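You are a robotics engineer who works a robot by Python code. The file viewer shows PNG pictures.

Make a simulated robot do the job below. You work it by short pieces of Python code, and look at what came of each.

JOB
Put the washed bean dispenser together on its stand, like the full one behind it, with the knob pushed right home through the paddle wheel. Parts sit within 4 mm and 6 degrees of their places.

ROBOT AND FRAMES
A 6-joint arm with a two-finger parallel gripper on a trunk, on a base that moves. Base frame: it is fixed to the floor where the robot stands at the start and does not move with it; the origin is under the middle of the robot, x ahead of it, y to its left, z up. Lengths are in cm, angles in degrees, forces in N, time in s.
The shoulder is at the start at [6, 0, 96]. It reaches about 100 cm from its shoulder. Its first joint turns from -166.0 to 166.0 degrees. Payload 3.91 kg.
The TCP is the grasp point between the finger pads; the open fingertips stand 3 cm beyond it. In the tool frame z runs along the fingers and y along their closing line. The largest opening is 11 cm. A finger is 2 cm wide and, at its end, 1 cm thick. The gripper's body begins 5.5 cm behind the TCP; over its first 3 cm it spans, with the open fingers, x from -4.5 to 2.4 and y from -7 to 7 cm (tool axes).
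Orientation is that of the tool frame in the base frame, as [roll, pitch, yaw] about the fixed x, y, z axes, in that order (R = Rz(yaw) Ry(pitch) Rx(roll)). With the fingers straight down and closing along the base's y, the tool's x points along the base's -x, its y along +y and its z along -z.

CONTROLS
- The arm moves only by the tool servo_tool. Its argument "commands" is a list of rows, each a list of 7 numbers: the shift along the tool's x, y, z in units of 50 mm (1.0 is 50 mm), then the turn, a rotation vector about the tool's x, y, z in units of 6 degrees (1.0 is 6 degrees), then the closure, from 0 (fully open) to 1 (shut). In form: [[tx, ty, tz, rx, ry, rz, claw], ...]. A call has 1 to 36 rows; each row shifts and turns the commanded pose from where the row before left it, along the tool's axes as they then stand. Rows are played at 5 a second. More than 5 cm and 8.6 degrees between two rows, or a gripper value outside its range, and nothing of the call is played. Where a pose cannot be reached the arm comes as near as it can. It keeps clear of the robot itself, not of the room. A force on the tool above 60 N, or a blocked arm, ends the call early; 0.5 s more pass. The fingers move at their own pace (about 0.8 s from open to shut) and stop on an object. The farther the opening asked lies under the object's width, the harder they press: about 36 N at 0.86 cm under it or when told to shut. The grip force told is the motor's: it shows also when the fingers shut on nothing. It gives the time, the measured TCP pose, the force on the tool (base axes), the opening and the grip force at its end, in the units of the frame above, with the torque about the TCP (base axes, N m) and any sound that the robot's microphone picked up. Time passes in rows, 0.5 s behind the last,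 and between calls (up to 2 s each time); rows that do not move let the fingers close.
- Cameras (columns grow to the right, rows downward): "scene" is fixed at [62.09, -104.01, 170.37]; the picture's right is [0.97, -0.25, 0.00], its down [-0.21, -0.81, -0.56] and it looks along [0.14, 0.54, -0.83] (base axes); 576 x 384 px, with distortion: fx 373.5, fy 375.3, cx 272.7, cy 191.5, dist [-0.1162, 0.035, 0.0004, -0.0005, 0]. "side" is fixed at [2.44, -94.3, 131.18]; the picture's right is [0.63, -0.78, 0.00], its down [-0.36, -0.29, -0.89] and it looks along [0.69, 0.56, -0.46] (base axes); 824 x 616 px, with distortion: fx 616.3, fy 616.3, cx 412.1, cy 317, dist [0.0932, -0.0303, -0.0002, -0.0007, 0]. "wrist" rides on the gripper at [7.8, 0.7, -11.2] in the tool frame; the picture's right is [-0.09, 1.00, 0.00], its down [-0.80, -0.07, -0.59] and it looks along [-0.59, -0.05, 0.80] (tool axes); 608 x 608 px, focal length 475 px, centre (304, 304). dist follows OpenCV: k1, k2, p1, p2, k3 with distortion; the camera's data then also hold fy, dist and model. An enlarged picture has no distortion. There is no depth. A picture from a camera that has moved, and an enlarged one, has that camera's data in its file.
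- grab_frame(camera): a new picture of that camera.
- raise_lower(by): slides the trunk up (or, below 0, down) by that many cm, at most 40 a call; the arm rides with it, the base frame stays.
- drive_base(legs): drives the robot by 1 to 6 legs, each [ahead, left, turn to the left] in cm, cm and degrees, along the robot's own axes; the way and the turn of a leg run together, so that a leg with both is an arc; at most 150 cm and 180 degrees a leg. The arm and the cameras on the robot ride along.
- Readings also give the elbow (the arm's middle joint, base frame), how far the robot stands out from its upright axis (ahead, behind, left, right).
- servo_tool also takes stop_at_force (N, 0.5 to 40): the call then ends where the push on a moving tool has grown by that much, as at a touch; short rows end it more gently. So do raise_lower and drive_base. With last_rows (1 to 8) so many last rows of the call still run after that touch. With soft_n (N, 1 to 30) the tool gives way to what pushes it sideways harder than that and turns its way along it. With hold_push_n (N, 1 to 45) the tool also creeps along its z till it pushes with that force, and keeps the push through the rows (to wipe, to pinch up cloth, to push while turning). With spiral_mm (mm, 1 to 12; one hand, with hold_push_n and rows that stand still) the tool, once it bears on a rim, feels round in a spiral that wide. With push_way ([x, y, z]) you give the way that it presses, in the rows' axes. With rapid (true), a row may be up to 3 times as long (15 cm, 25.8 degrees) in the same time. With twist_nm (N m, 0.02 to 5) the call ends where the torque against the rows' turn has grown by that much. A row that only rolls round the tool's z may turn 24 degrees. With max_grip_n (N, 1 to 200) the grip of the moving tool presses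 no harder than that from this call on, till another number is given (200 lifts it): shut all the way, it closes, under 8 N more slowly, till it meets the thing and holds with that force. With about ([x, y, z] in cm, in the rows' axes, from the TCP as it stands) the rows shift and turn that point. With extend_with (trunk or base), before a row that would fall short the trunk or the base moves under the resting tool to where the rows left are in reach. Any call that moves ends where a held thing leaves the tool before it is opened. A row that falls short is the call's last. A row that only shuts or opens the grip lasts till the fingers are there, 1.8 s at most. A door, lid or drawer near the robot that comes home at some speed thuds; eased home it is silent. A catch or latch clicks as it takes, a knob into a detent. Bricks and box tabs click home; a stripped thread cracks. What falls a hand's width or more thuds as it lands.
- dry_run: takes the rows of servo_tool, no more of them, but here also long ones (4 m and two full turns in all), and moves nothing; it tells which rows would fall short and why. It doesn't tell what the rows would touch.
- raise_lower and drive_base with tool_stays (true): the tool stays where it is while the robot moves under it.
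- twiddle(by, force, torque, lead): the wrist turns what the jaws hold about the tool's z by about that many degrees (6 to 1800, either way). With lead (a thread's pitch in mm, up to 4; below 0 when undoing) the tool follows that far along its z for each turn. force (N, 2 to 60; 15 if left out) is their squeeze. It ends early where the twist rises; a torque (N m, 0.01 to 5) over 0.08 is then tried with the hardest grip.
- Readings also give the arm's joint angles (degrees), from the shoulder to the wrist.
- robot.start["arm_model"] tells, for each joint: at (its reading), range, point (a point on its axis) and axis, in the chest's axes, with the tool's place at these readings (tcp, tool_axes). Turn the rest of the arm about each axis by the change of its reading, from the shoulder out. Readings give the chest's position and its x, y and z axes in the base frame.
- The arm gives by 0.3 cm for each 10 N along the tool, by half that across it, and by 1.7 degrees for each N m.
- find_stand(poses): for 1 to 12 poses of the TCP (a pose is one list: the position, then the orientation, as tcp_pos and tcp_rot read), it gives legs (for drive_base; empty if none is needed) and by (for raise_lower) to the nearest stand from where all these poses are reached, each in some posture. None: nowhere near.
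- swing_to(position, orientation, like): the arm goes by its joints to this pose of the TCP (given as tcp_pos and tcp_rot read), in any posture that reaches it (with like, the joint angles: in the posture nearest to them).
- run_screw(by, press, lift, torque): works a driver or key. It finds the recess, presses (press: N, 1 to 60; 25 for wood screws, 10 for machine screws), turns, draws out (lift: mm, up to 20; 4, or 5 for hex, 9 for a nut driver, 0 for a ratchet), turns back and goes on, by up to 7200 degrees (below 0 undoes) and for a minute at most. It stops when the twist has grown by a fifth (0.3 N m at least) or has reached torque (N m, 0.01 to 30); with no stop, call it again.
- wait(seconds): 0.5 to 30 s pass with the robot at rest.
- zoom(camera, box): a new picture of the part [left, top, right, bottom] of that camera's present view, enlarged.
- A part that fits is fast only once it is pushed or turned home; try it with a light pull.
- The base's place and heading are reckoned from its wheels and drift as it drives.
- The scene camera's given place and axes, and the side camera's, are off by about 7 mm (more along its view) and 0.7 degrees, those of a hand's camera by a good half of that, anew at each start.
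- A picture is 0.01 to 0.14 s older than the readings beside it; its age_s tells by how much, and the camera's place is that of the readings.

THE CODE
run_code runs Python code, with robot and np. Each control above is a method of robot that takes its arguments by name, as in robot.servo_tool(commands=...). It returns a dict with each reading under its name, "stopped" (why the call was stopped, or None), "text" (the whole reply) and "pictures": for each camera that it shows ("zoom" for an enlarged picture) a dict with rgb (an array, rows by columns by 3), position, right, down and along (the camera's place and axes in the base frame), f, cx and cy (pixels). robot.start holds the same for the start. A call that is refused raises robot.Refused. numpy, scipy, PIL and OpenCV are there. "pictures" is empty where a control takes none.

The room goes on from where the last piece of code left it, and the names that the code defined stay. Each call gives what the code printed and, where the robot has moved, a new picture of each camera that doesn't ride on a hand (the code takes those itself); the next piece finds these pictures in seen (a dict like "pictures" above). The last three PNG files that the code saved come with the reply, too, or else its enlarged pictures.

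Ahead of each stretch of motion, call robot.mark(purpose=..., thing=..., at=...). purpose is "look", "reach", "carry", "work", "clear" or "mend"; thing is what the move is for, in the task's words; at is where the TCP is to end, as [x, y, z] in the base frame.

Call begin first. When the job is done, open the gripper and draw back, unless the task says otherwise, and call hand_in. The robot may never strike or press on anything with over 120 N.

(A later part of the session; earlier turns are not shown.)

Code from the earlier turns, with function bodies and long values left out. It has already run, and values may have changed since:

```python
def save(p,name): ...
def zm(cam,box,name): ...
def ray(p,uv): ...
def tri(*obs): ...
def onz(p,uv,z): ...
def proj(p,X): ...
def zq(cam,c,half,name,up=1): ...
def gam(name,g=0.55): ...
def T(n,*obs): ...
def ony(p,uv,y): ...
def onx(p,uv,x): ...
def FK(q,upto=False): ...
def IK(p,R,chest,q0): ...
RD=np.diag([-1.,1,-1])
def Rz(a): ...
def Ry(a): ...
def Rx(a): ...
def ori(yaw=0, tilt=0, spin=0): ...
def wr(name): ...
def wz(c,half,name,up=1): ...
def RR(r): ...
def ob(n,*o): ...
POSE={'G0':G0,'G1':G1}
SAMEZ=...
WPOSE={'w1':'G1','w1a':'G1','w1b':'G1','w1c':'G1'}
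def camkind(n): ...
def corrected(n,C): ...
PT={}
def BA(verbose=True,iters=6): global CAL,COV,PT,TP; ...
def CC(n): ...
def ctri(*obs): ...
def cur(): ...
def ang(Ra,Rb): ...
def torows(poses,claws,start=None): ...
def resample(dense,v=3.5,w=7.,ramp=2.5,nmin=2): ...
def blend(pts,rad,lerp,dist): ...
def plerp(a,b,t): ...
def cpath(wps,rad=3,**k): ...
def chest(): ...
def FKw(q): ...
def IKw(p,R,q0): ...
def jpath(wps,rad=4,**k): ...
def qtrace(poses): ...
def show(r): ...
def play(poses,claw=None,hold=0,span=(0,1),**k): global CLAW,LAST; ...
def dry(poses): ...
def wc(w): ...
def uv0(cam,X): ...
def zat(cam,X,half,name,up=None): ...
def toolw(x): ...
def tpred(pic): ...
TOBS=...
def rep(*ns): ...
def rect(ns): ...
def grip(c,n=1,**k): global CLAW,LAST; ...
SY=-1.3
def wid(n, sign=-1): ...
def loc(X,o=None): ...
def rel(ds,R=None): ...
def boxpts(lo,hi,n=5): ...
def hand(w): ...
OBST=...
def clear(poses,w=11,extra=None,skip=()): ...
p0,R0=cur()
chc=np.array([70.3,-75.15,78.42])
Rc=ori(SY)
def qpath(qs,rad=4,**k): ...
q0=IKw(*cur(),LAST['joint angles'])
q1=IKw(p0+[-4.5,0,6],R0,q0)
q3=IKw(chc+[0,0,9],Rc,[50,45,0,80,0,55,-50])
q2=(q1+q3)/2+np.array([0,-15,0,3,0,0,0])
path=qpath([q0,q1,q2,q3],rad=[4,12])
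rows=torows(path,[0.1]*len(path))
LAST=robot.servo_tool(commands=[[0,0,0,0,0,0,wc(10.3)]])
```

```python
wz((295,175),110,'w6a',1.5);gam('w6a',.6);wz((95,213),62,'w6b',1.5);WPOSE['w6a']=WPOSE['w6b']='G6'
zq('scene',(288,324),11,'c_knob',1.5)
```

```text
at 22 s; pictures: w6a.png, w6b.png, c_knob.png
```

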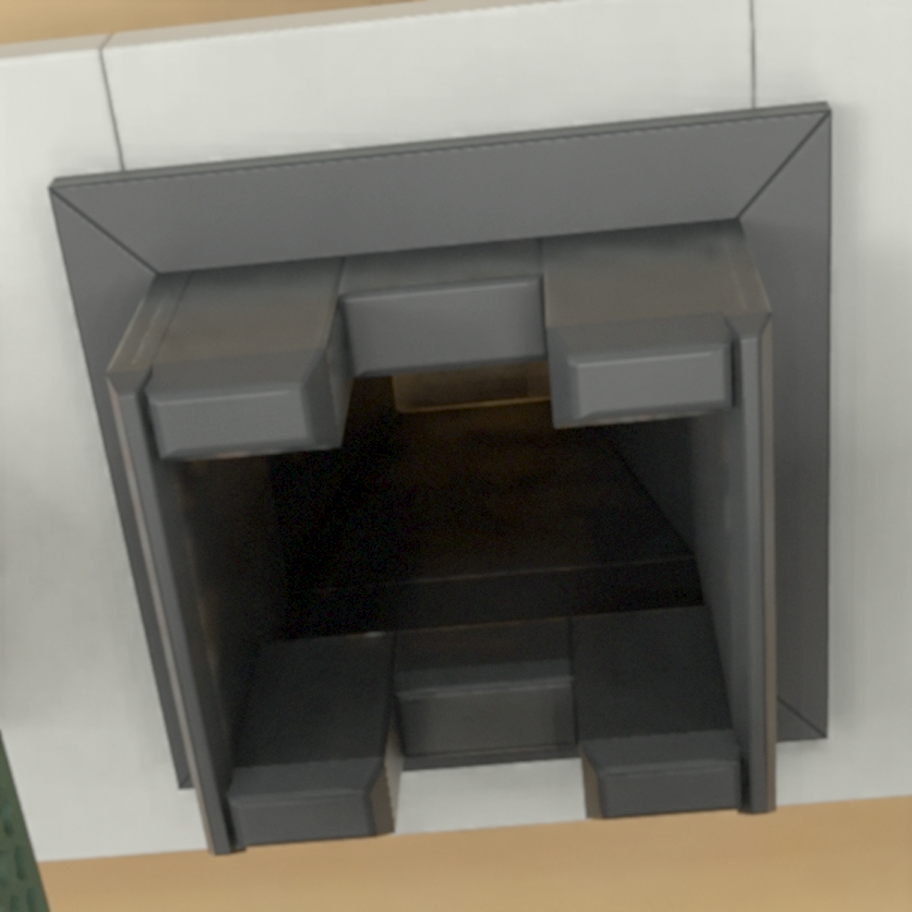

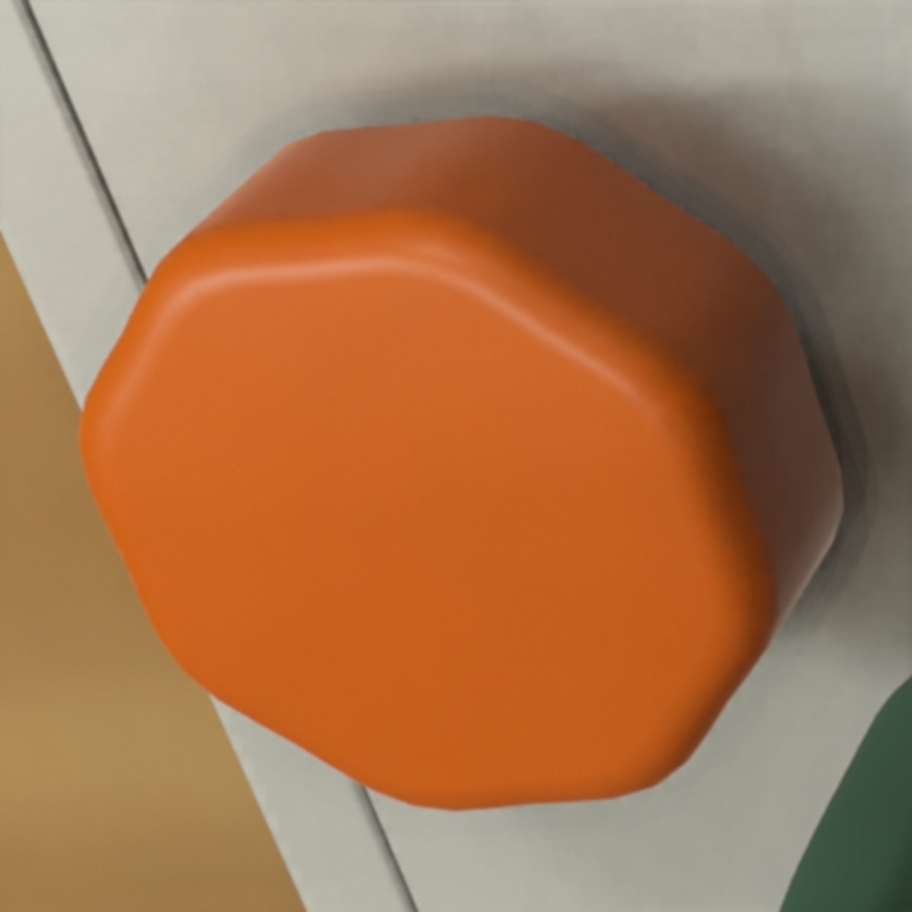

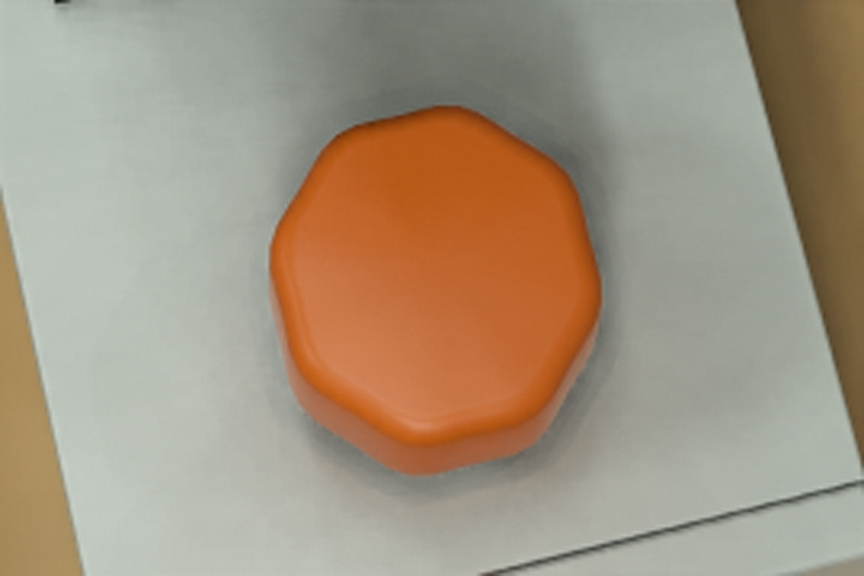

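```python
ob('fl_FR',('w6a',(50,188)));ob('fl_FL',('w6a',(831,111)));ob('fl_BR',('w6a',(180,787)));ob('hb_FR',('w6a',(157,274)))
ob('hb_FL',('w6a',(739,218)),('s_ch',(233,278)));ob('fl_BL',('w6a',(826,738)),('c_ch',(538,84)));SAMEZ[6]+=['hb_FL','fl_BL']
TOBS+=[('b3','G6','s_g6',(542,63)),('b4','G6','s_g6',(642,97))]
TOBS+=[('b3','G4','s_g4',(0,0))][:0]
BA()
rep('fl_FL','fl_FR','fl_BR','fl_BL','hb_FR','hb_FL','hb_BR','ho_FL','ho_BR')
chc,chy=rect(['fl_FL','fl_BL','fl_BR','fl_FR']);hoc,hoy=rect(['ho_FL','ho_BL','ho_BR','ho_FR'])
c=CC('w6a')
for n,uv,z in [('notchF r',(343,297),79.7),('notchF l',(541,279),79.7),('notchF r in',(352,378),79.7),('notchB r in',(397,692),79.7),('notchB l in',(572,678),79.7),('notchB l out',(576,757),79.7),('in R',(162,460),81.35),('in L',(731,409),81.35),('inB R',(229,795),81.35),('inB L',(738,760),81.35)]:
    print(n,loc(onz(c,uv,z),chc))
```

```text
chi2 79.9 dof 240
scene [ 0.16  0.74 -0.69 -0.05 -0.59  0.28]
side [ 0.72 -0.28  0.25 -0.17  0.02  0.43]
wrist [ 0.14 -0.45  0.13  0.02 -0.47  0.11]
PG0 [0. 0. 0. 0. 0. 0.]
PG1 [ 0.   -0.04 -0.04 -0.03  0.01 -0.03]
PG2 [-0.02 -0.02 -0.02 -0.01  0.   -0.01]
PG3 [0. 0. 0. 0. 0. 0.]
PG4 [0. 0. 0. 0. 0. 0.]
PG5 [0. 0. 0. 0. 0. 0.]
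PG6 [ 0.02  0.05  0.03  0.03 -0.02  0.01]
TG0 [ 0.93 -0.58 -0.03  0.06  0.01  0.05]
TG1 [-0.01  0.01  0.06 -0.05  0.01  0.03]
TG2 [ 0.01  0.02  0.02 -0.02 -0.01  0.01]
TG3 [0. 0. 0. 0. 0. 0.]
TG4 [0. 0. 0. 0. 0. 0.]
TG5 [0. 0. 0. 0. 0. 0.]
TG6 [-0.01 -0.01 -0.03  0.01 -0.01 -0.  ]
[]
fl_FL [ 66.98 -71.47  78.41] [0.08 0.06 0.08]
fl_FR [ 66.84 -79.02  78.41] [0.08 0.06 0.08]
fl_BR [ 73.58 -79.17  78.41] [0.09 0.07 0.08]
fl_BL [ 73.75 -71.64  78.42] [0.08 0.07 0.08]
hb_FR [ 67.76 -78.15  78.44] [0.08 0.06 0.08]
hb_FL [ 67.87 -72.39  78.42] [0.08 0.06 0.08]
hb_BR [ 72.74 -78.27  78.43] [0.09 0.07 0.08]
ho_FL [ 73.22 -48.42  85.58] [0.06 0.05 0.06]
ho_BR [ 78.32 -54.53  85.58] [0.07 0.06 0.06]
[ 70.29 -75.33  78.41] yaw -1.26 size 6.76 7.54
[ 75.78 -51.46  85.58] yaw -1.44 size 5.27 5.99
notchF r [-2.46 -0.94 79.7 ]
notchF l [-2.46  0.91 79.7 ]
notchF r in [-1.69 -0.96 79.7 ]
notchB r in [ 1.69 -0.94 79.7 ]
notchB l in [ 1.69  0.92 79.7 ]
notchB l out [ 2.64  0.9  79.7 ]
in R [-1.66 -2.58 81.35]
in L [-1.68  2.51 81.35]
inB R [ 1.83 -2.57 81.35]
inB L [ 1.87  2.51 81.35]
at 22 s; pictures: none, as the robot has not moved
```

```python
g=np.array([chc[0],chc[1],82.0]);Rc=ori(SY)
robot.mark(purpose='reach',thing='chute housing',at=g.round(1).tolist())
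play(cpath([(g,Rc)],v=2.2));grip(1.0)
gch=cur()[0]
```

```text
clock: 23.2
tcp_pos: [70.56, -75.38, 81.76]
tcp_rot: [-179.9, 0.2, 178.4]
wrist_force: [0.3, 1.1, -0.2]
moment: [0.02, -0.02, 0.01]
width: 7.61
finger_force: 0.0
joint angles: [45.8, 47.2, 0.0, 81.6, 0.0, 50.9, -44.4]
elbow: [57.66, -52.37, 128.97]
joints allow a turn about the tool's z of: [210.0, -120.0]
trunk travel left (down, up): [-37.5, 16.5]
robot x, y, heading: [31.85, -32.31, 0.1]
stands out: [49.0, 28.0, 28.0, 48.4]
chest position: [32.26, -32.5, 95.98]
chest axes: [[1.0, -0.0049, -0.0008], [0.0049, 1.0, 0.0014], [0.0008, -0.0014, 1.0]]
clock: 24.4
tcp_pos: [70.58, -75.39, 81.8]
tcp_rot: [180.0, 0.3, 178.5]
wrist_force: [0.2, -1.0, 0.4]
mean force: [-0.18, -0.06, 0.13]
moment: [-0.04, 0.03, 0.03]
width: 5.73
finger_force: 36.0
joint angles: [45.8, 47.1, 0.0, 81.5, 0.2, 51.0, -44.7]
elbow: [57.66, -52.37, 128.97]
joints allow a turn about the tool's z of: [210.0, -120.0]
trunk travel left (down, up): [-37.5, 16.5]
robot x, y, heading: [31.85, -32.31, 0.1]
stands out: [48.9, 28.0, 28.0, 48.4]
chest position: [32.27, -32.5, 95.98]
chest axes: [[1.0, -0.0049, -0.0008], [0.0049, 1.0, 0.0015], [0.0008, -0.0015, 1.0]]
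at 24 s; pictures: scene, side
```

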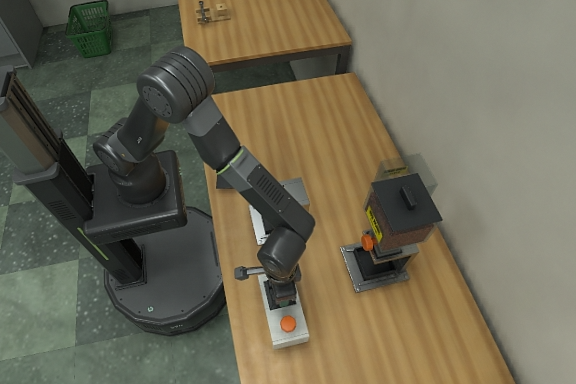

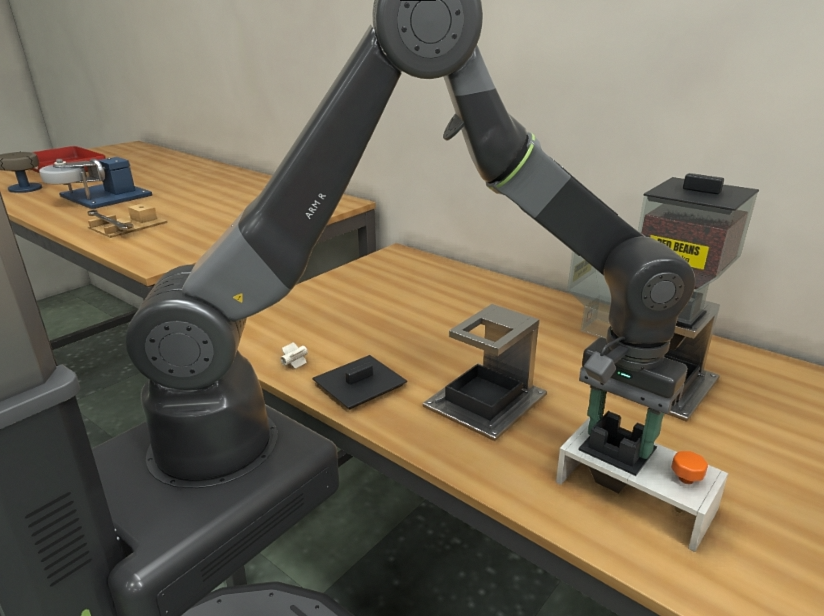

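```python
p0,R0=cur();p0=np.array([70.57,-75.38,81.78])
off=np.array([p0[0]-chc[0],-0.02,p0[2]-78.0])
cfin=hoc+off;print(cfin)
R0=ori(SY,0.25)
path=cpath([(p0+[0,0,15.3],R0),(cfin+[0,0,7.8],R0),(cfin+[0,0,2.2],R0)],rad=[7,3],v=3.5)
ex=np.vstack([boxpts([-3.1,-3.8,3.4],[3.7,3.8,3.8]),boxpts([-2.2,-2.9,3.8],[2.8,2.9,5.2]),boxpts([-1.3,-1.6,5],[1.9,1.6,9.3])])
for p,R in path:print(p.round(1))
robot.mark(purpose='carry',thing='chute housing',at=cfin.round(1).tolist())
OBST.pop('chute');clear(path[3:-4],5.7,ex)
```

```text
[ 76.0606146  -51.48194935  89.35776116]
[ 70.6 -75.4  82.5]
[ 70.6 -75.4  84.4]
[ 70.6 -75.4  87.8]
[ 70.6 -75.3  91.1]
[ 70.8 -74.5  94.2]
[ 71.3 -72.1  96.4]
[ 72.  -69.   97.1]
[ 72.8 -65.8  97.1]
[ 73.5 -62.6  97.1]
[ 74.3 -59.3  97.1]
[ 75.  -56.1  97.1]
[ 75.7 -52.9  96.9]
[ 76.1 -51.5  94.2]
[ 76.1 -51.5  92.2]
[ 76.1 -51.5  91.6]
near: {'plate': (2.2, 7)} of 8
at 24 s; pictures: none, as the robot has not moved
```

```python
play(path)
POSE['G7']=LAST
wr('w7');WPOSE['w7']='G7'
zat('side',[75.8,-51.5,87],45,'s_g7');zat('scene',[75.8,-51.5,87],24,'c_g7');gam('s_g7',.6);gam('c_g7',.6);gam('w7',.7)
```

```text
clock: 27.9
tcp_pos: [75.93, -51.59, 91.41]
tcp_rot: [-180.0, 0.1, 178.7]
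wrist_force: [0.6, -0.2, -1.1]
moment: [-0.02, -0.02, -0.02]
width: 5.73
finger_force: 35.8
joint angles: [17.9, 26.9, 0.0, 97.9, 0.0, 55.0, -16.9]
elbow: [52.49, -37.13, 136.51]
joints allow a turn about the tool's z of: [190.0, -150.0]
trunk travel left (down, up): [-37.5, 16.5]
robot x, y, heading: [31.85, -32.31, 0.1]
stands out: [51.2, 28.0, 28.0, 28.0]
chest position: [32.28, -32.39, 95.87]
chest axes: [[1.0, -0.0049, -0.0009], [0.0049, 1.0, 0.0005], [0.0009, -0.0005, 1.0]]
at 28 s; pictures: scene, side, s_g7.png, c_g7.png, w7.png
```

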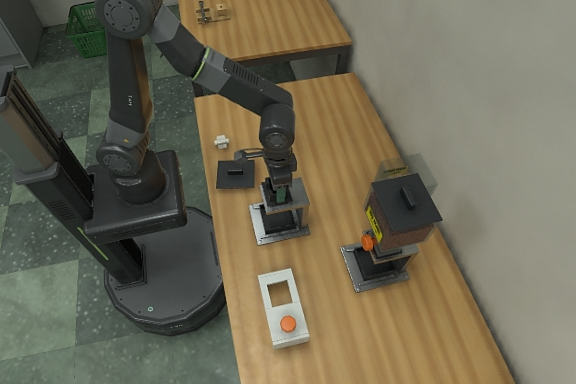

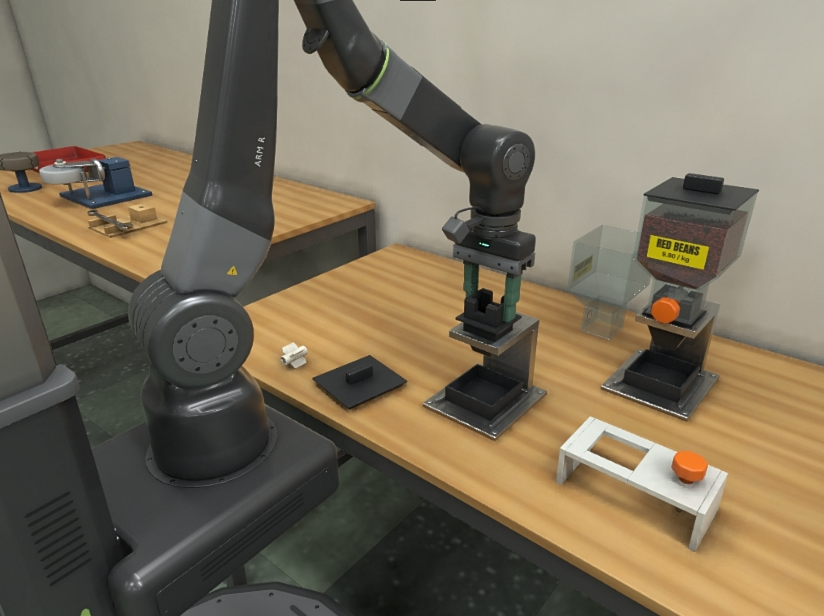

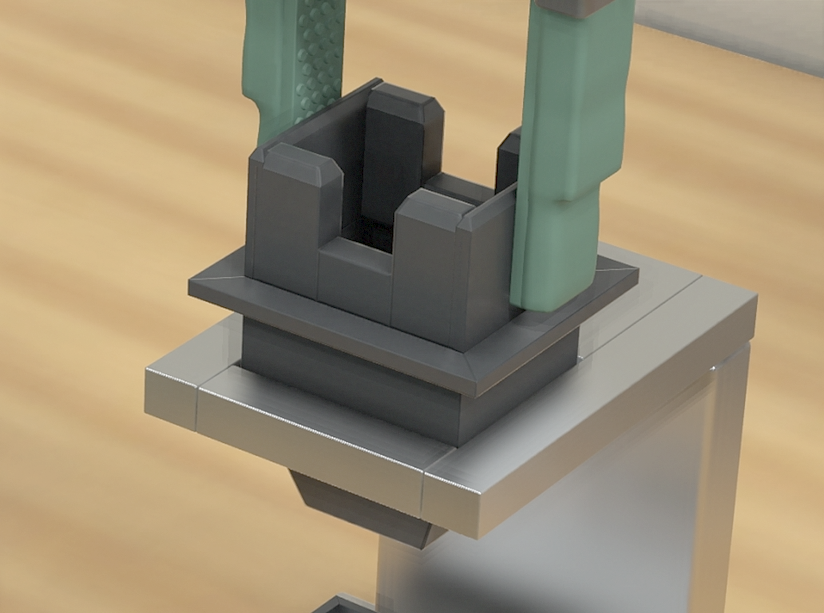

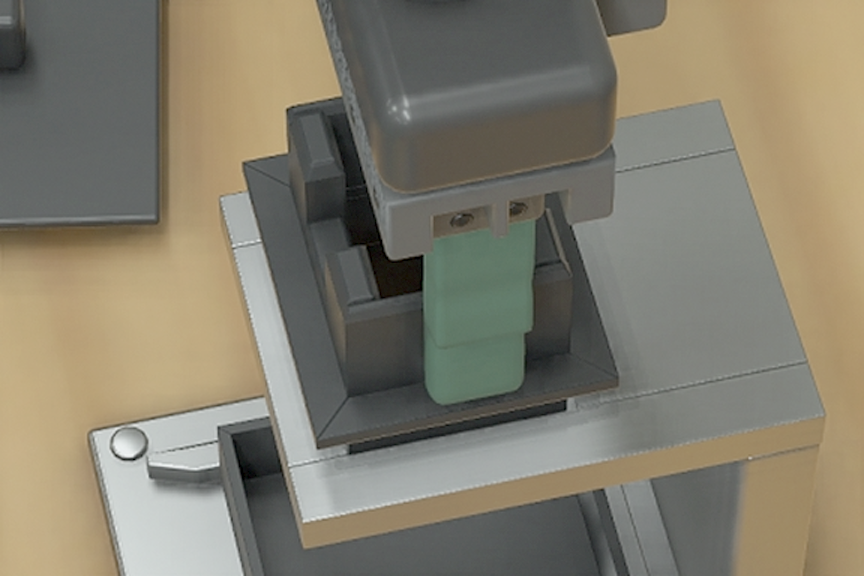

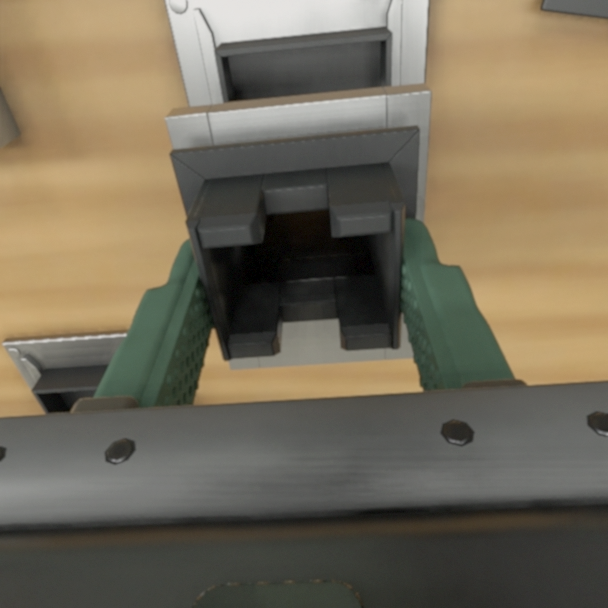

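```python
FL=ctri(('s_g7',(188,279)),('c_g7',(243,162)));FR=ctri(('s_g7',(477,382)),('c_g7',(317,443)));BR=ctri(('s_g7',(639,268)),('c_g7',(619,381)))
print(FL,FR,BR);c=(FL[0]+BR[0])/2;print(loc(c,hoc),loc(FL[0],hoc),loc(FR[0],hoc),loc(BR[0],hoc))
print([loc(PT[n],hoc) for n in ('ho_FL','ho_BL','ho_BR','ho_FR')])
print(proj(CC('w7'),PT['st_FL']),proj(CC('w7'),PT['st_FR']))
```

```text
(array([ 72.37, -47.69,  87.9 ]), [0.01, 0.01]) (array([ 72.21, -55.32,  87.91]), [0.02, 0.02]) (array([ 78.97, -55.43,  87.92]), [0.04, 0.04])
[-0.11 -0.1  87.91] [-3.49  3.69 87.9 ] [-3.48 -3.94 87.91] [ 3.28 -3.89 87.92]
[array([-2.63,  2.99, 85.58]), array([ 2.66,  3.01, 85.57]), array([ 2.61, -3.01, 85.58]), array([-2.64, -2.99, 85.58])]
[432.60411831  90.55946892] [164.31241194 115.84062699]
at 28 s; pictures: none, as the robot has not moved
```

```python
play(rel([(.1,.1,-.1),(.1,.1,-.55),(.1,.1,-1.0),(.1,.1,-1.45),(.1,.1,-1.75),(.1,.1,-1.93),(.1,.1,-2.0)]),stop_at_force=7,hold=2)
zat('side',[75.8,-51.5,87],45,'s_g8');zat('scene',[75.8,-51.5,87],24,'c_g8');gam('s_g8',.6);gam('c_g8',.6)
```

```text
clock: 29.8
tcp_pos: [75.92, -51.31, 89.57]
tcp_rot: [-179.8, 0.1, 178.7]
wrist_force: [0.1, -3.1, 0.1]
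mean force: [-0.12, -2.51, -0.01]
moment: [-0.06, -0.05, -0.07]
width: 5.73
finger_force: 36.1
joint angles: [17.4, 28.6, 0.0, 99.2, -0.2, 52.0, -16.3]
elbow: [53.58, -37.3, 135.96]
joints allow a turn about the tool's z of: [190.0, -150.0]
trunk travel left (down, up): [-37.5, 16.5]
robot x, y, heading: [31.85, -32.31, 0.1]
stands out: [51.2, 28.0, 28.0, 28.0]
chest position: [32.27, -32.41, 95.87]
chest axes: [[1.0, -0.005, -0.0008], [0.005, 1.0, 0.0008], [0.0008, -0.0008, 1.0]]
at 30 s; pictures: scene, side, s_g8.png, c_g8.png
```

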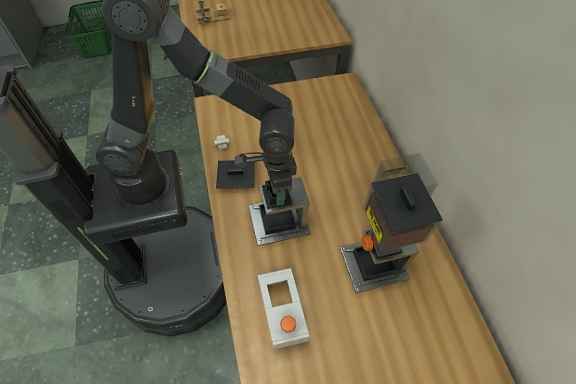

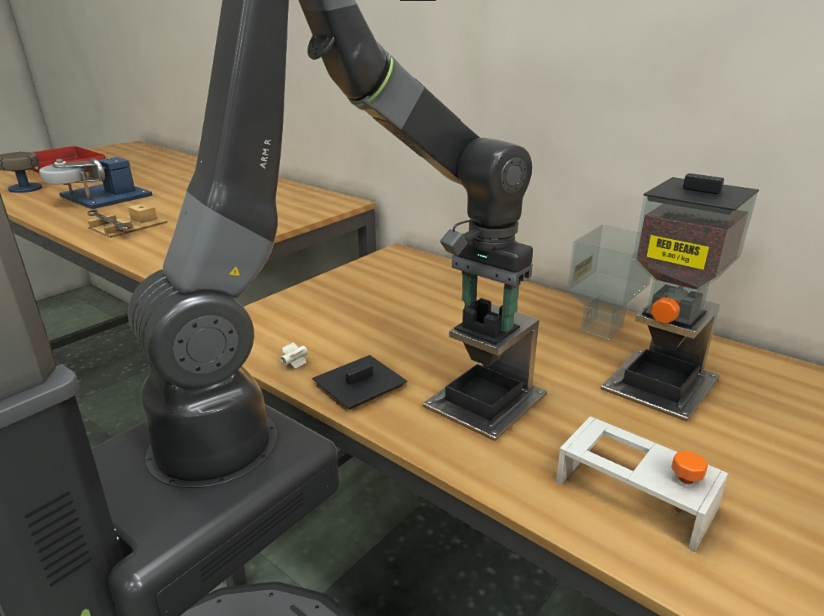

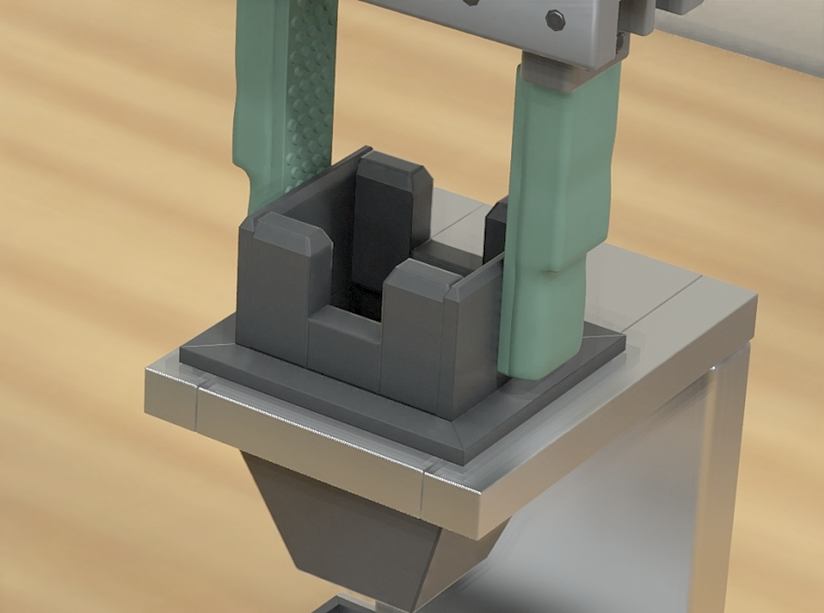

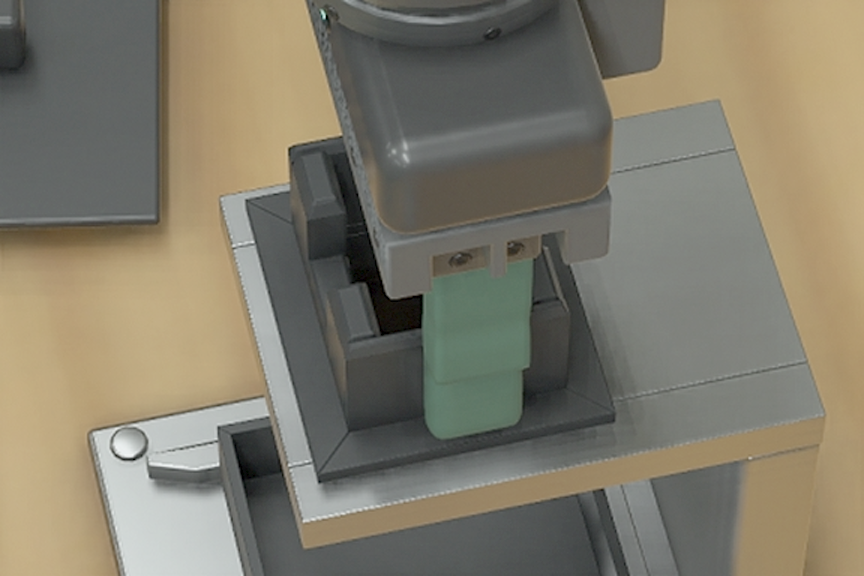

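```python
rep('wh_p1a','wh_p1b','wh_p2a','wh_p2b','wh_p3a','wh_p3b','wh_end')
c=CC('c_wheel')
hub=[onz(c,uv,73.7) for uv in [(273,260),(563,209),(584,315),(297,366)]];print(hub)
hc=np.mean(hub,0);a=(hub[1]-hub[0]+hub[2]-hub[3])/2;print(hc,np.degrees(np.arctan2(a[1],a[0])),np.linalg.norm(a),np.linalg.norm(hub[0]-hub[3]))
print('paddle root length',np.linalg.norm(onz(c,(329,250),74.2)-onz(c,(507,218),74.2)))
tip=(PT['wh_p2a']+PT['wh_p2b'])/2;print(tip,(PT['wh_p1a']+PT['wh_p1b']+PT['wh_p3a']+PT['wh_p3b'])/4)
for n in ('wh_p1a','wh_p1b','wh_p2a','wh_p2b'):print(n,proj(CC('w3'),PT[n]).round(0))
```

```text
wh_p1a [ 63.59 -16.34  75.28] [0.07 0.09 0.08]
wh_p1b [ 66.17 -16.46  75.36] [0.07 0.09 0.08]
wh_p2a [ 63.54 -19.41  75.23] [0.07 0.08 0.08]
wh_p2b [ 66.13 -19.44  75.23] [0.07 0.08 0.08]
wh_p3a [ 63.52 -19.5   72.24] [0.07 0.08 0.08]
wh_p3b [ 66.12 -19.56  72.23] [0.07 0.08 0.08]
wh_end [ 62.47 -17.79  73.66] [0.07 0.09 0.08]
[array([ 62.45, -16.63,  73.7 ]), array([ 67.33, -16.75,  73.7 ]), array([ 67.24, -19.14,  73.7 ]), array([ 62.46, -19.02,  73.7 ])]
[ 64.87  -17.885  73.7  ] -1.4232048466331337 4.8314904532659435 2.390020920410531
paddle root length 2.98060396564186
[ 64.83740947 -19.4254556   75.23134911] [ 64.8496138  -17.96324816  73.77697715]
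wh_p1a [410.  60.]
wh_p1b [270. 177.]
wh_p2a [  15. -108.]
wh_p2b [ 12. 116.]
at 30 s; pictures: none, as the robot has not moved
```

```python
whc=np.array([64.85,-17.92,73.74]);Rw=Rz(SY)@Rx(45)@RD
gw=whc-4.1*Rw[:,2];prew=gw-3.0*Rw[:,2];print(gw,prew)
OBST['chute']=([73.1,-54.3,85.6],[78.2,-48.4,89.2])
p0,R0=cur()
path=cpath([(p0+[0,0,5.2],R0),([70,-36,91],Rz(SY)@Rx(22)@RD),(gw-7*Rw[:,2],Rw),(prew,Rw)],rad=[3,8,3])
clear(path[:4],7.2);clear(path[4:],3);qtrace(path)
print(robot.dry_run(commands=torows(path,[.5]*len(path)))['text'])
```

```text
[ 64.78422629 -20.81839159  76.6391378 ] [ 64.73609919 -22.93916593  78.76045815]
near: {'plate': (1.6, 0), 'chute': (0.6, 0)} of 4
near: {'table': (2.8, 9), 'lid': (2.9, 8), 'wheel': (2.2, 9)} of 10
[ 75.9 -51.3  90.2] [ 17.  28.  99.  -0.  53. -16.]
[ 75.9 -51.3  92.3] [ 17.  26.  98.  -0.  56. -16.]
[ 75.1 -49.3  94.2] [ 16.  23.  98.   3.  60. -17.]
[ 73.9 -46.2  93.5] [ 15.  21. 100.   8.  60. -18.]
[ 72.8 -43.1  92.8] [ 13.  20. 103.  13.  60. -19.]
[ 71.6 -40.1  91.8] [ 12.  20. 105.  19.  59. -21.]
[ 70.3 -37.2  90.6] [ 11.  20. 108.  25.  58. -24.]
[ 69.1 -34.5  89.1] [ 10.  21. 111.  31.  57. -28.]
[ 67.9 -31.9  87.2] [  9.  24. 113.  39.  55. -34.]
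[ 66.7 -29.6  85.1] [  9.  28. 116.  47.  54. -43.]
[ 65.5 -27.2  82.9] [  9.  33. 117.  55.  53. -52.]
[ 64.7 -24.9  80.7] [  8.  39. 119.  63.  52. -61.]
[ 64.7 -23.4  79.2] [  6.  42. 119.  67.  50. -64.]
[ 64.7 -22.9  78.8] [  5.  43. 119.  68.  49. -65.]
every row is in reach
at 30 s; pictures: scene, side
```

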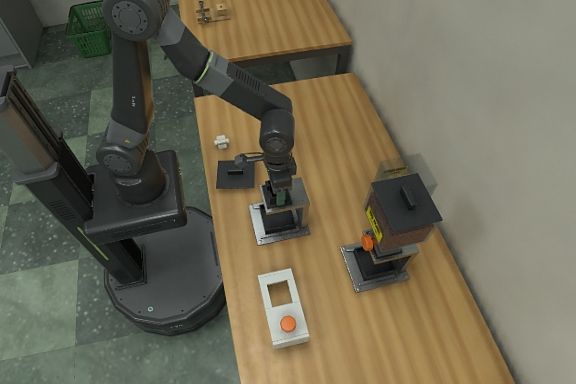

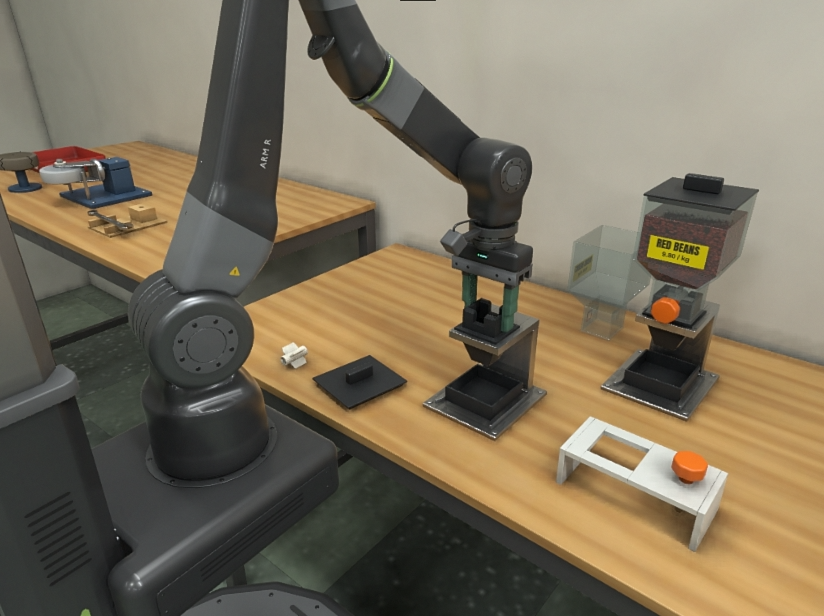

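```python
robot.mark(purpose='clear',thing='chute housing',at=[75.9,-51.3,95.5])
LAST=robot.servo_tool(commands=[[0,0,0,0,0,0,wc(7.2)]]);CLAW=wc(7.2);show(LAST)
p0,R0=cur()
path=cpath([(p0+[0,0,6.3],R0),([70,-36,91.5],Rz(SY)@Rx(22)@RD),(gw-7*Rw[:,2],Rw),(prew,Rw)],rad=[2.5,8,3])
robot.mark(purpose='reach',thing='paddle wheel',at=gw.round(1).tolist())
play(path,claw=wc(1.6),span=(.3,.75))
POSE['G9']=LAST
wr('w9');WPOSE['w9']='G9'
wz((304,170),130,'w9a',1.5);WPOSE['w9a']='G9'
zat('side',whc+[0,-2,2],30,'s_g9');zat('scene',whc+[0,-2,2],18,'c_g9')
```

```text
{'stopped': None, 'tcp_pos': [75.77, -51.17, 89.63], 'tcp_rot': [-179.8, 0.1, 178.7], 'wrist_force': [-0.2, -0.2, 0.4], 'moment': [0.01, 0.0, -0.03], 'width': 7.21, 'finger_force': 0.0, 'joint angles': [17.4, 28.7, 0.0, 99.2, -0.2, 51.9, -16.2], 'chest position': [32.28, -32.38, 95.87]}
clock: 34.9
tcp_pos: [64.97, -22.87, 78.79]
tcp_rot: [134.9, 0.1, 178.7]
wrist_force: [-0.1, -0.3, 1.0]
moment: [0.01, -0.01, -0.02]
width: 1.6
finger_force: 0.0
joint angles: [5.6, 42.9, 0.0, 118.4, 68.4, 49.4, -65.2]
elbow: [63.68, -34.95, 130.94]
joints allow a turn about the tool's z of: [230.0, -100.0]
trunk travel left (down, up): [-37.5, 16.5]
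robot x, y, heading: [31.85, -32.31, 0.1]
stands out: [43.7, 28.0, 28.0, 28.0]
chest position: [32.28, -32.35, 95.87]
chest axes: [[1.0, -0.0049, -0.0009], [0.0049, 1.0, 0.0001], [0.0009, -0.0001, 1.0]]
at 35 s; pictures: scene, side, w9a.png, s_g9.png, c_g9.png
```

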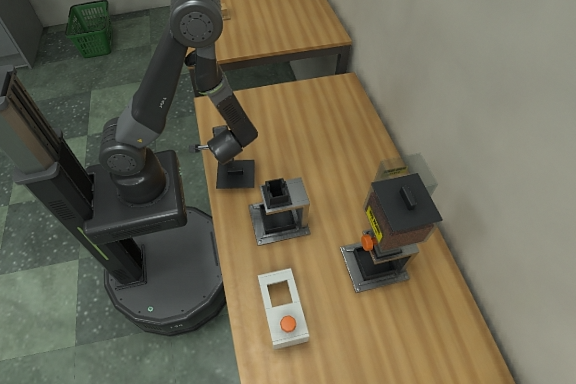

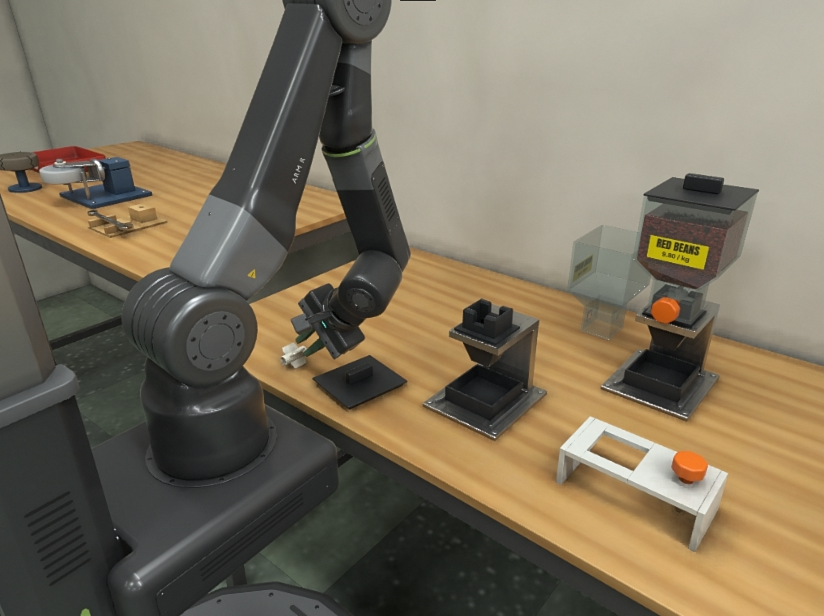

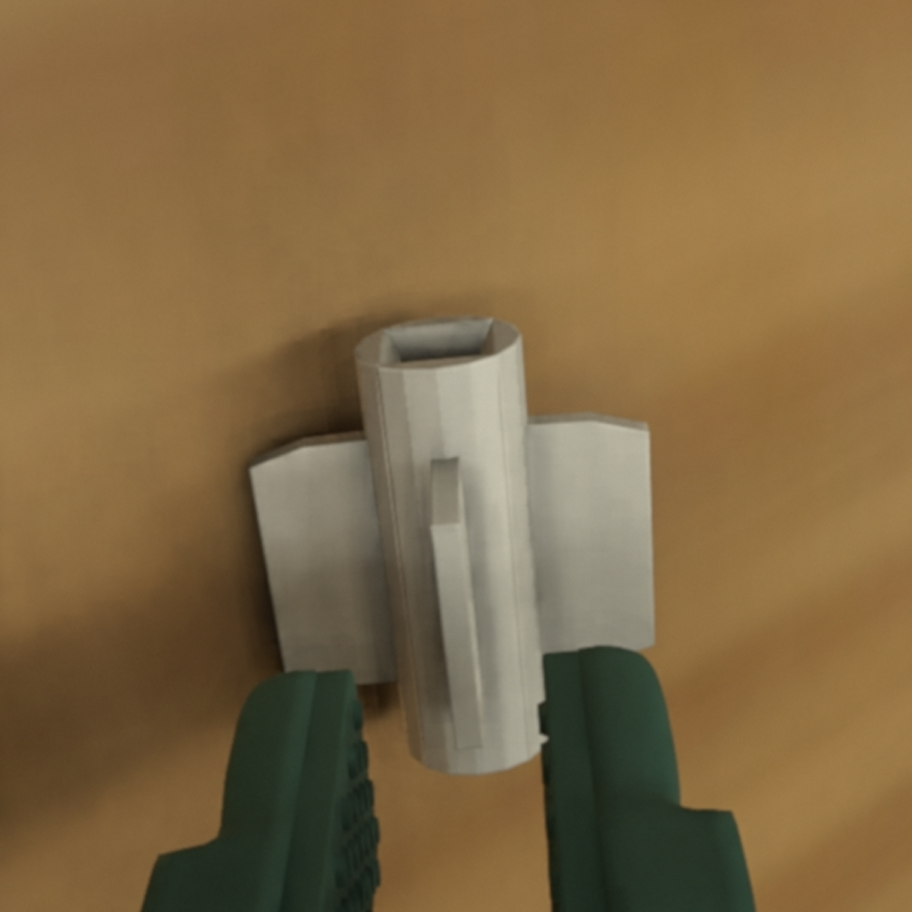

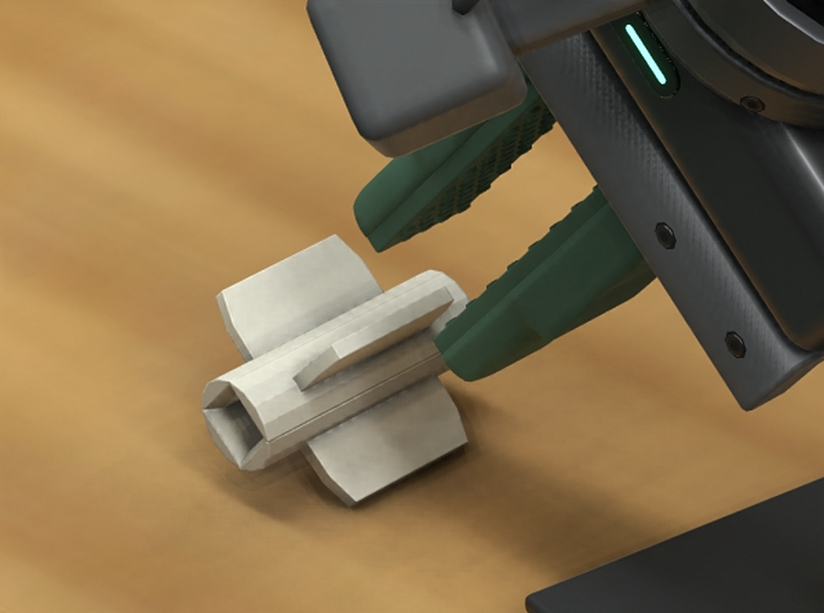

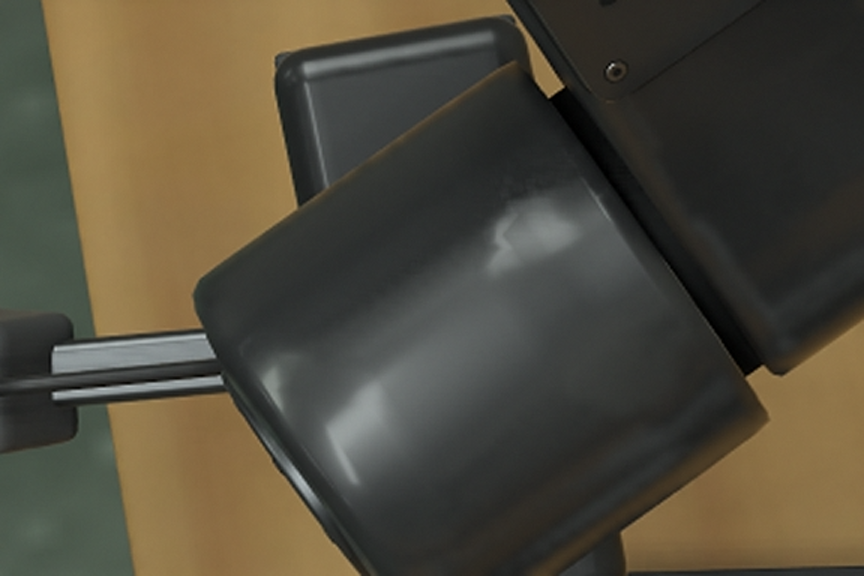

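```python
def tl(X):p,R=cur();return (R.T@(np.array(X)-p)).round(2)
a=ctri(('w9a',(446,526)),('s_g9',(338,353)),('c_wheel',(353,308)));b=ctri(('w9a',(470,746)),('s_g9',(450,294)),('c_wheel',(510,279)))
print(a,b,tl(a[0]),tl(b[0]))
a1=ctri(('w9a',(649,430)),('s_g9',(221,292)));a3=ctri(('w9a',(250,469)),('s_g9',(356,502)));print(tl(a1[0]),tl(a3[0]),a1,a3)
print('tips',proj(CC('s_g9'),toolw([1,.8,3])),proj(CC('s_g9'),toolw([1,-.8,3])),proj(CC('w9a'),toolw([1,.8,3])),proj(CC('w9a'),toolw([1,-.8,3])))
zat('side',[75.8,-51.5,87],36,'s_c9');zat('scene',[75.8,-51.5,87],18,'c_c9');gam('s_c9',.6);gam('c_c9',.6)
```

```text
(array([ 63.56, -19.38,  75.24]), [0.06, 0.05, 0.02]) (array([ 66.14, -19.41,  75.23]), [0.05, 0.04, 0.02]) [ 1.5  -0.07  4.95] [-1.08 -0.06  4.98]
[1.42 2.19 7.25] [ 1.4  -2.27  7.22] (array([ 63.71, -16.16,  75.22]), [0.03, 0.03]) (array([ 63.66, -19.33,  72.08]), [0.01, 0.01])
tips [376.80940478 253.99036958] [426.54939611 331.93269335] [536.81299781 652.11926402] [365.21211081 666.44291052]
at 35 s; pictures: s_c9.png, c_c9.png
```

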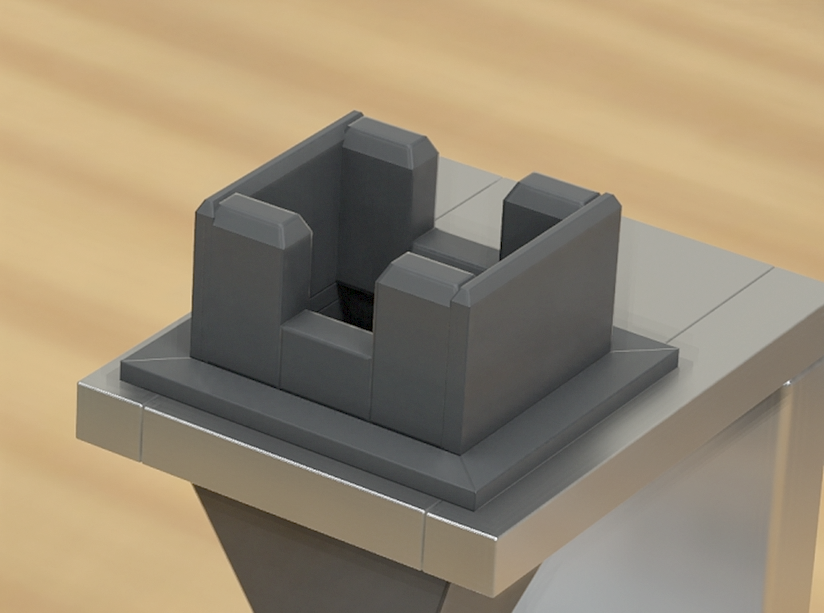

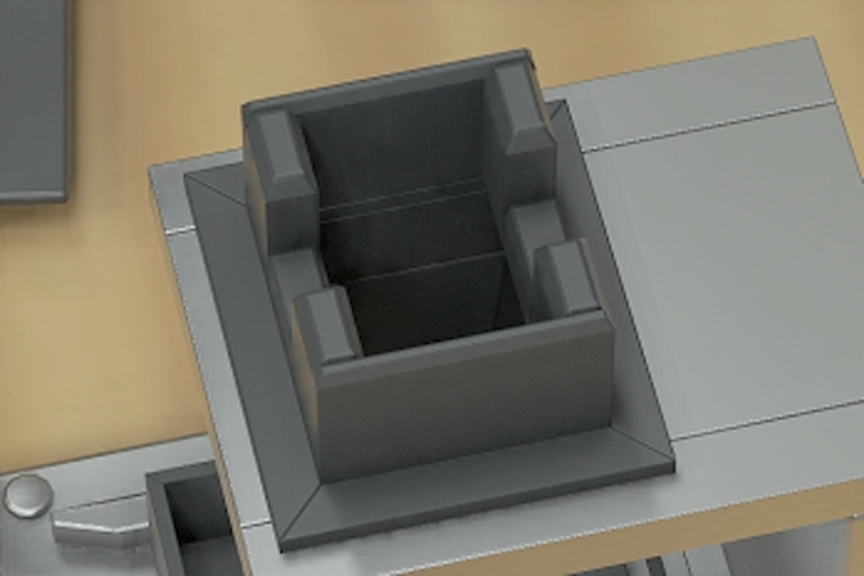

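```python
FL=ctri(('s_c9',(121,361)),('c_c9',(184,173)));FR=ctri(('s_c9',(476,492)),('c_c9',(279,541)));BR=ctri(('s_c9',(679,349)),('c_c9',(675,462)));BL=onz(CC('c_c9'),(566,99),FL[0][2])
print(FL,FR,BR,BL)
for n,v in zip(('k_FL','k_FR','k_BR','k_BL'),(FL[0],FR[0],BR[0],BL)):globals()[n]=v
seat=(k_FL+k_FR+k_BR+k_BL)/4;a=(k_BL-k_FL+k_BR-k_FR);b=(k_FL-k_FR+k_BL-k_BR)
print('seat',seat,loc(seat,hoc),np.degrees(np.arctan2(a[1],a[0])),np.degrees(np.arctan2(-b[0],b[1])))
print('notch',ctri(('s_c9',(282,326)),('c_c9',(268,258))),ctri(('s_c9',(434,228)),('c_c9',(555,199))))
g=toolw([0.18,-0.04,3.02])
robot.mark(purpose='reach',thing='paddle wheel',at=g.round(1).tolist())
play(cpath([(g,Rw)],v=1.2,ramp=2));grip(1.0)
POSE['G10']=LAST
wz((304,250),130,'w10a',1.5);WPOSE['w10a']='G10'
zat('side',whc+[0,-2,2],30,'s_g10')
```

```text
(array([ 72.42, -47.49,  86.  ]), [0.0, 0.0]) (array([ 72.24, -55.09,  86.03]), [0.0, 0.0]) (array([ 78.99, -55.23,  86.  ]), [0.01, 0.01]) [ 79.19 -47.65  86.  ]
seat [ 75.71   -51.365   86.0075] [-7.000e-02  1.000e-01  8.601e+01] -1.2711474578916466 -1.4339822166046048
notch (array([ 73.22, -50.4 ,  87.32]), [0.02, 0.02]) (array([ 78.2 , -50.45,  87.29]), [0.02, 0.02])
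clock: 36.2
tcp_pos: [64.67, -20.87, 76.5]
tcp_rot: [134.9, 0.1, 178.7]
wrist_force: [0.4, 1.0, 0.8]
moment: [-0.01, 0.0, -0.01]
width: 1.6
finger_force: 0.1
joint angles: [2.8, 47.5, 0.0, 118.4, 74.8, 47.2, -70.7]
elbow: [66.39, -33.71, 128.7]
joints allow a turn about the tool's z of: [240.0, -100.0]
trunk travel left (down, up): [-37.5, 16.5]
robot x, y, heading: [31.85, -32.31, 0.1]
stands out: [43.4, 28.0, 28.0, 28.0]
chest position: [32.29, -32.34, 95.87]
chest axes: [[1.0, -0.0049, -0.001], [0.0049, 1.0, 0.0], [0.001, 0.0, 1.0]]
clock: 37.0
tcp_pos: [64.63, -20.98, 76.7]
tcp_rot: [134.7, -0.1, 178.7]
wrist_force: [0.4, -0.4, 4.0]
mean force: [0.1, 0.4, 1.89]
moment: [0.09, 0.01, 0.01]
width: 0.19
finger_force: 35.7
joint angles: [2.9, 47.3, 0.0, 118.3, 74.5, 47.5, -70.4]
elbow: [66.48, -33.82, 128.88]
joints allow a turn about the tool's z of: [240.0, -100.0]
trunk travel left (down, up): [-37.5, 16.5]
robot x, y, heading: [31.85, -32.3, 0.1]
stands out: [43.4, 28.0, 28.0, 28.0]
chest position: [32.28, -32.34, 95.87]
chest axes: [[1.0, -0.0049, -0.0008], [0.0049, 1.0, 0.0], [0.0008, 0.0, 1.0]]
at 37 s; pictures: scene, side, w10a.png, s_g10.png
```

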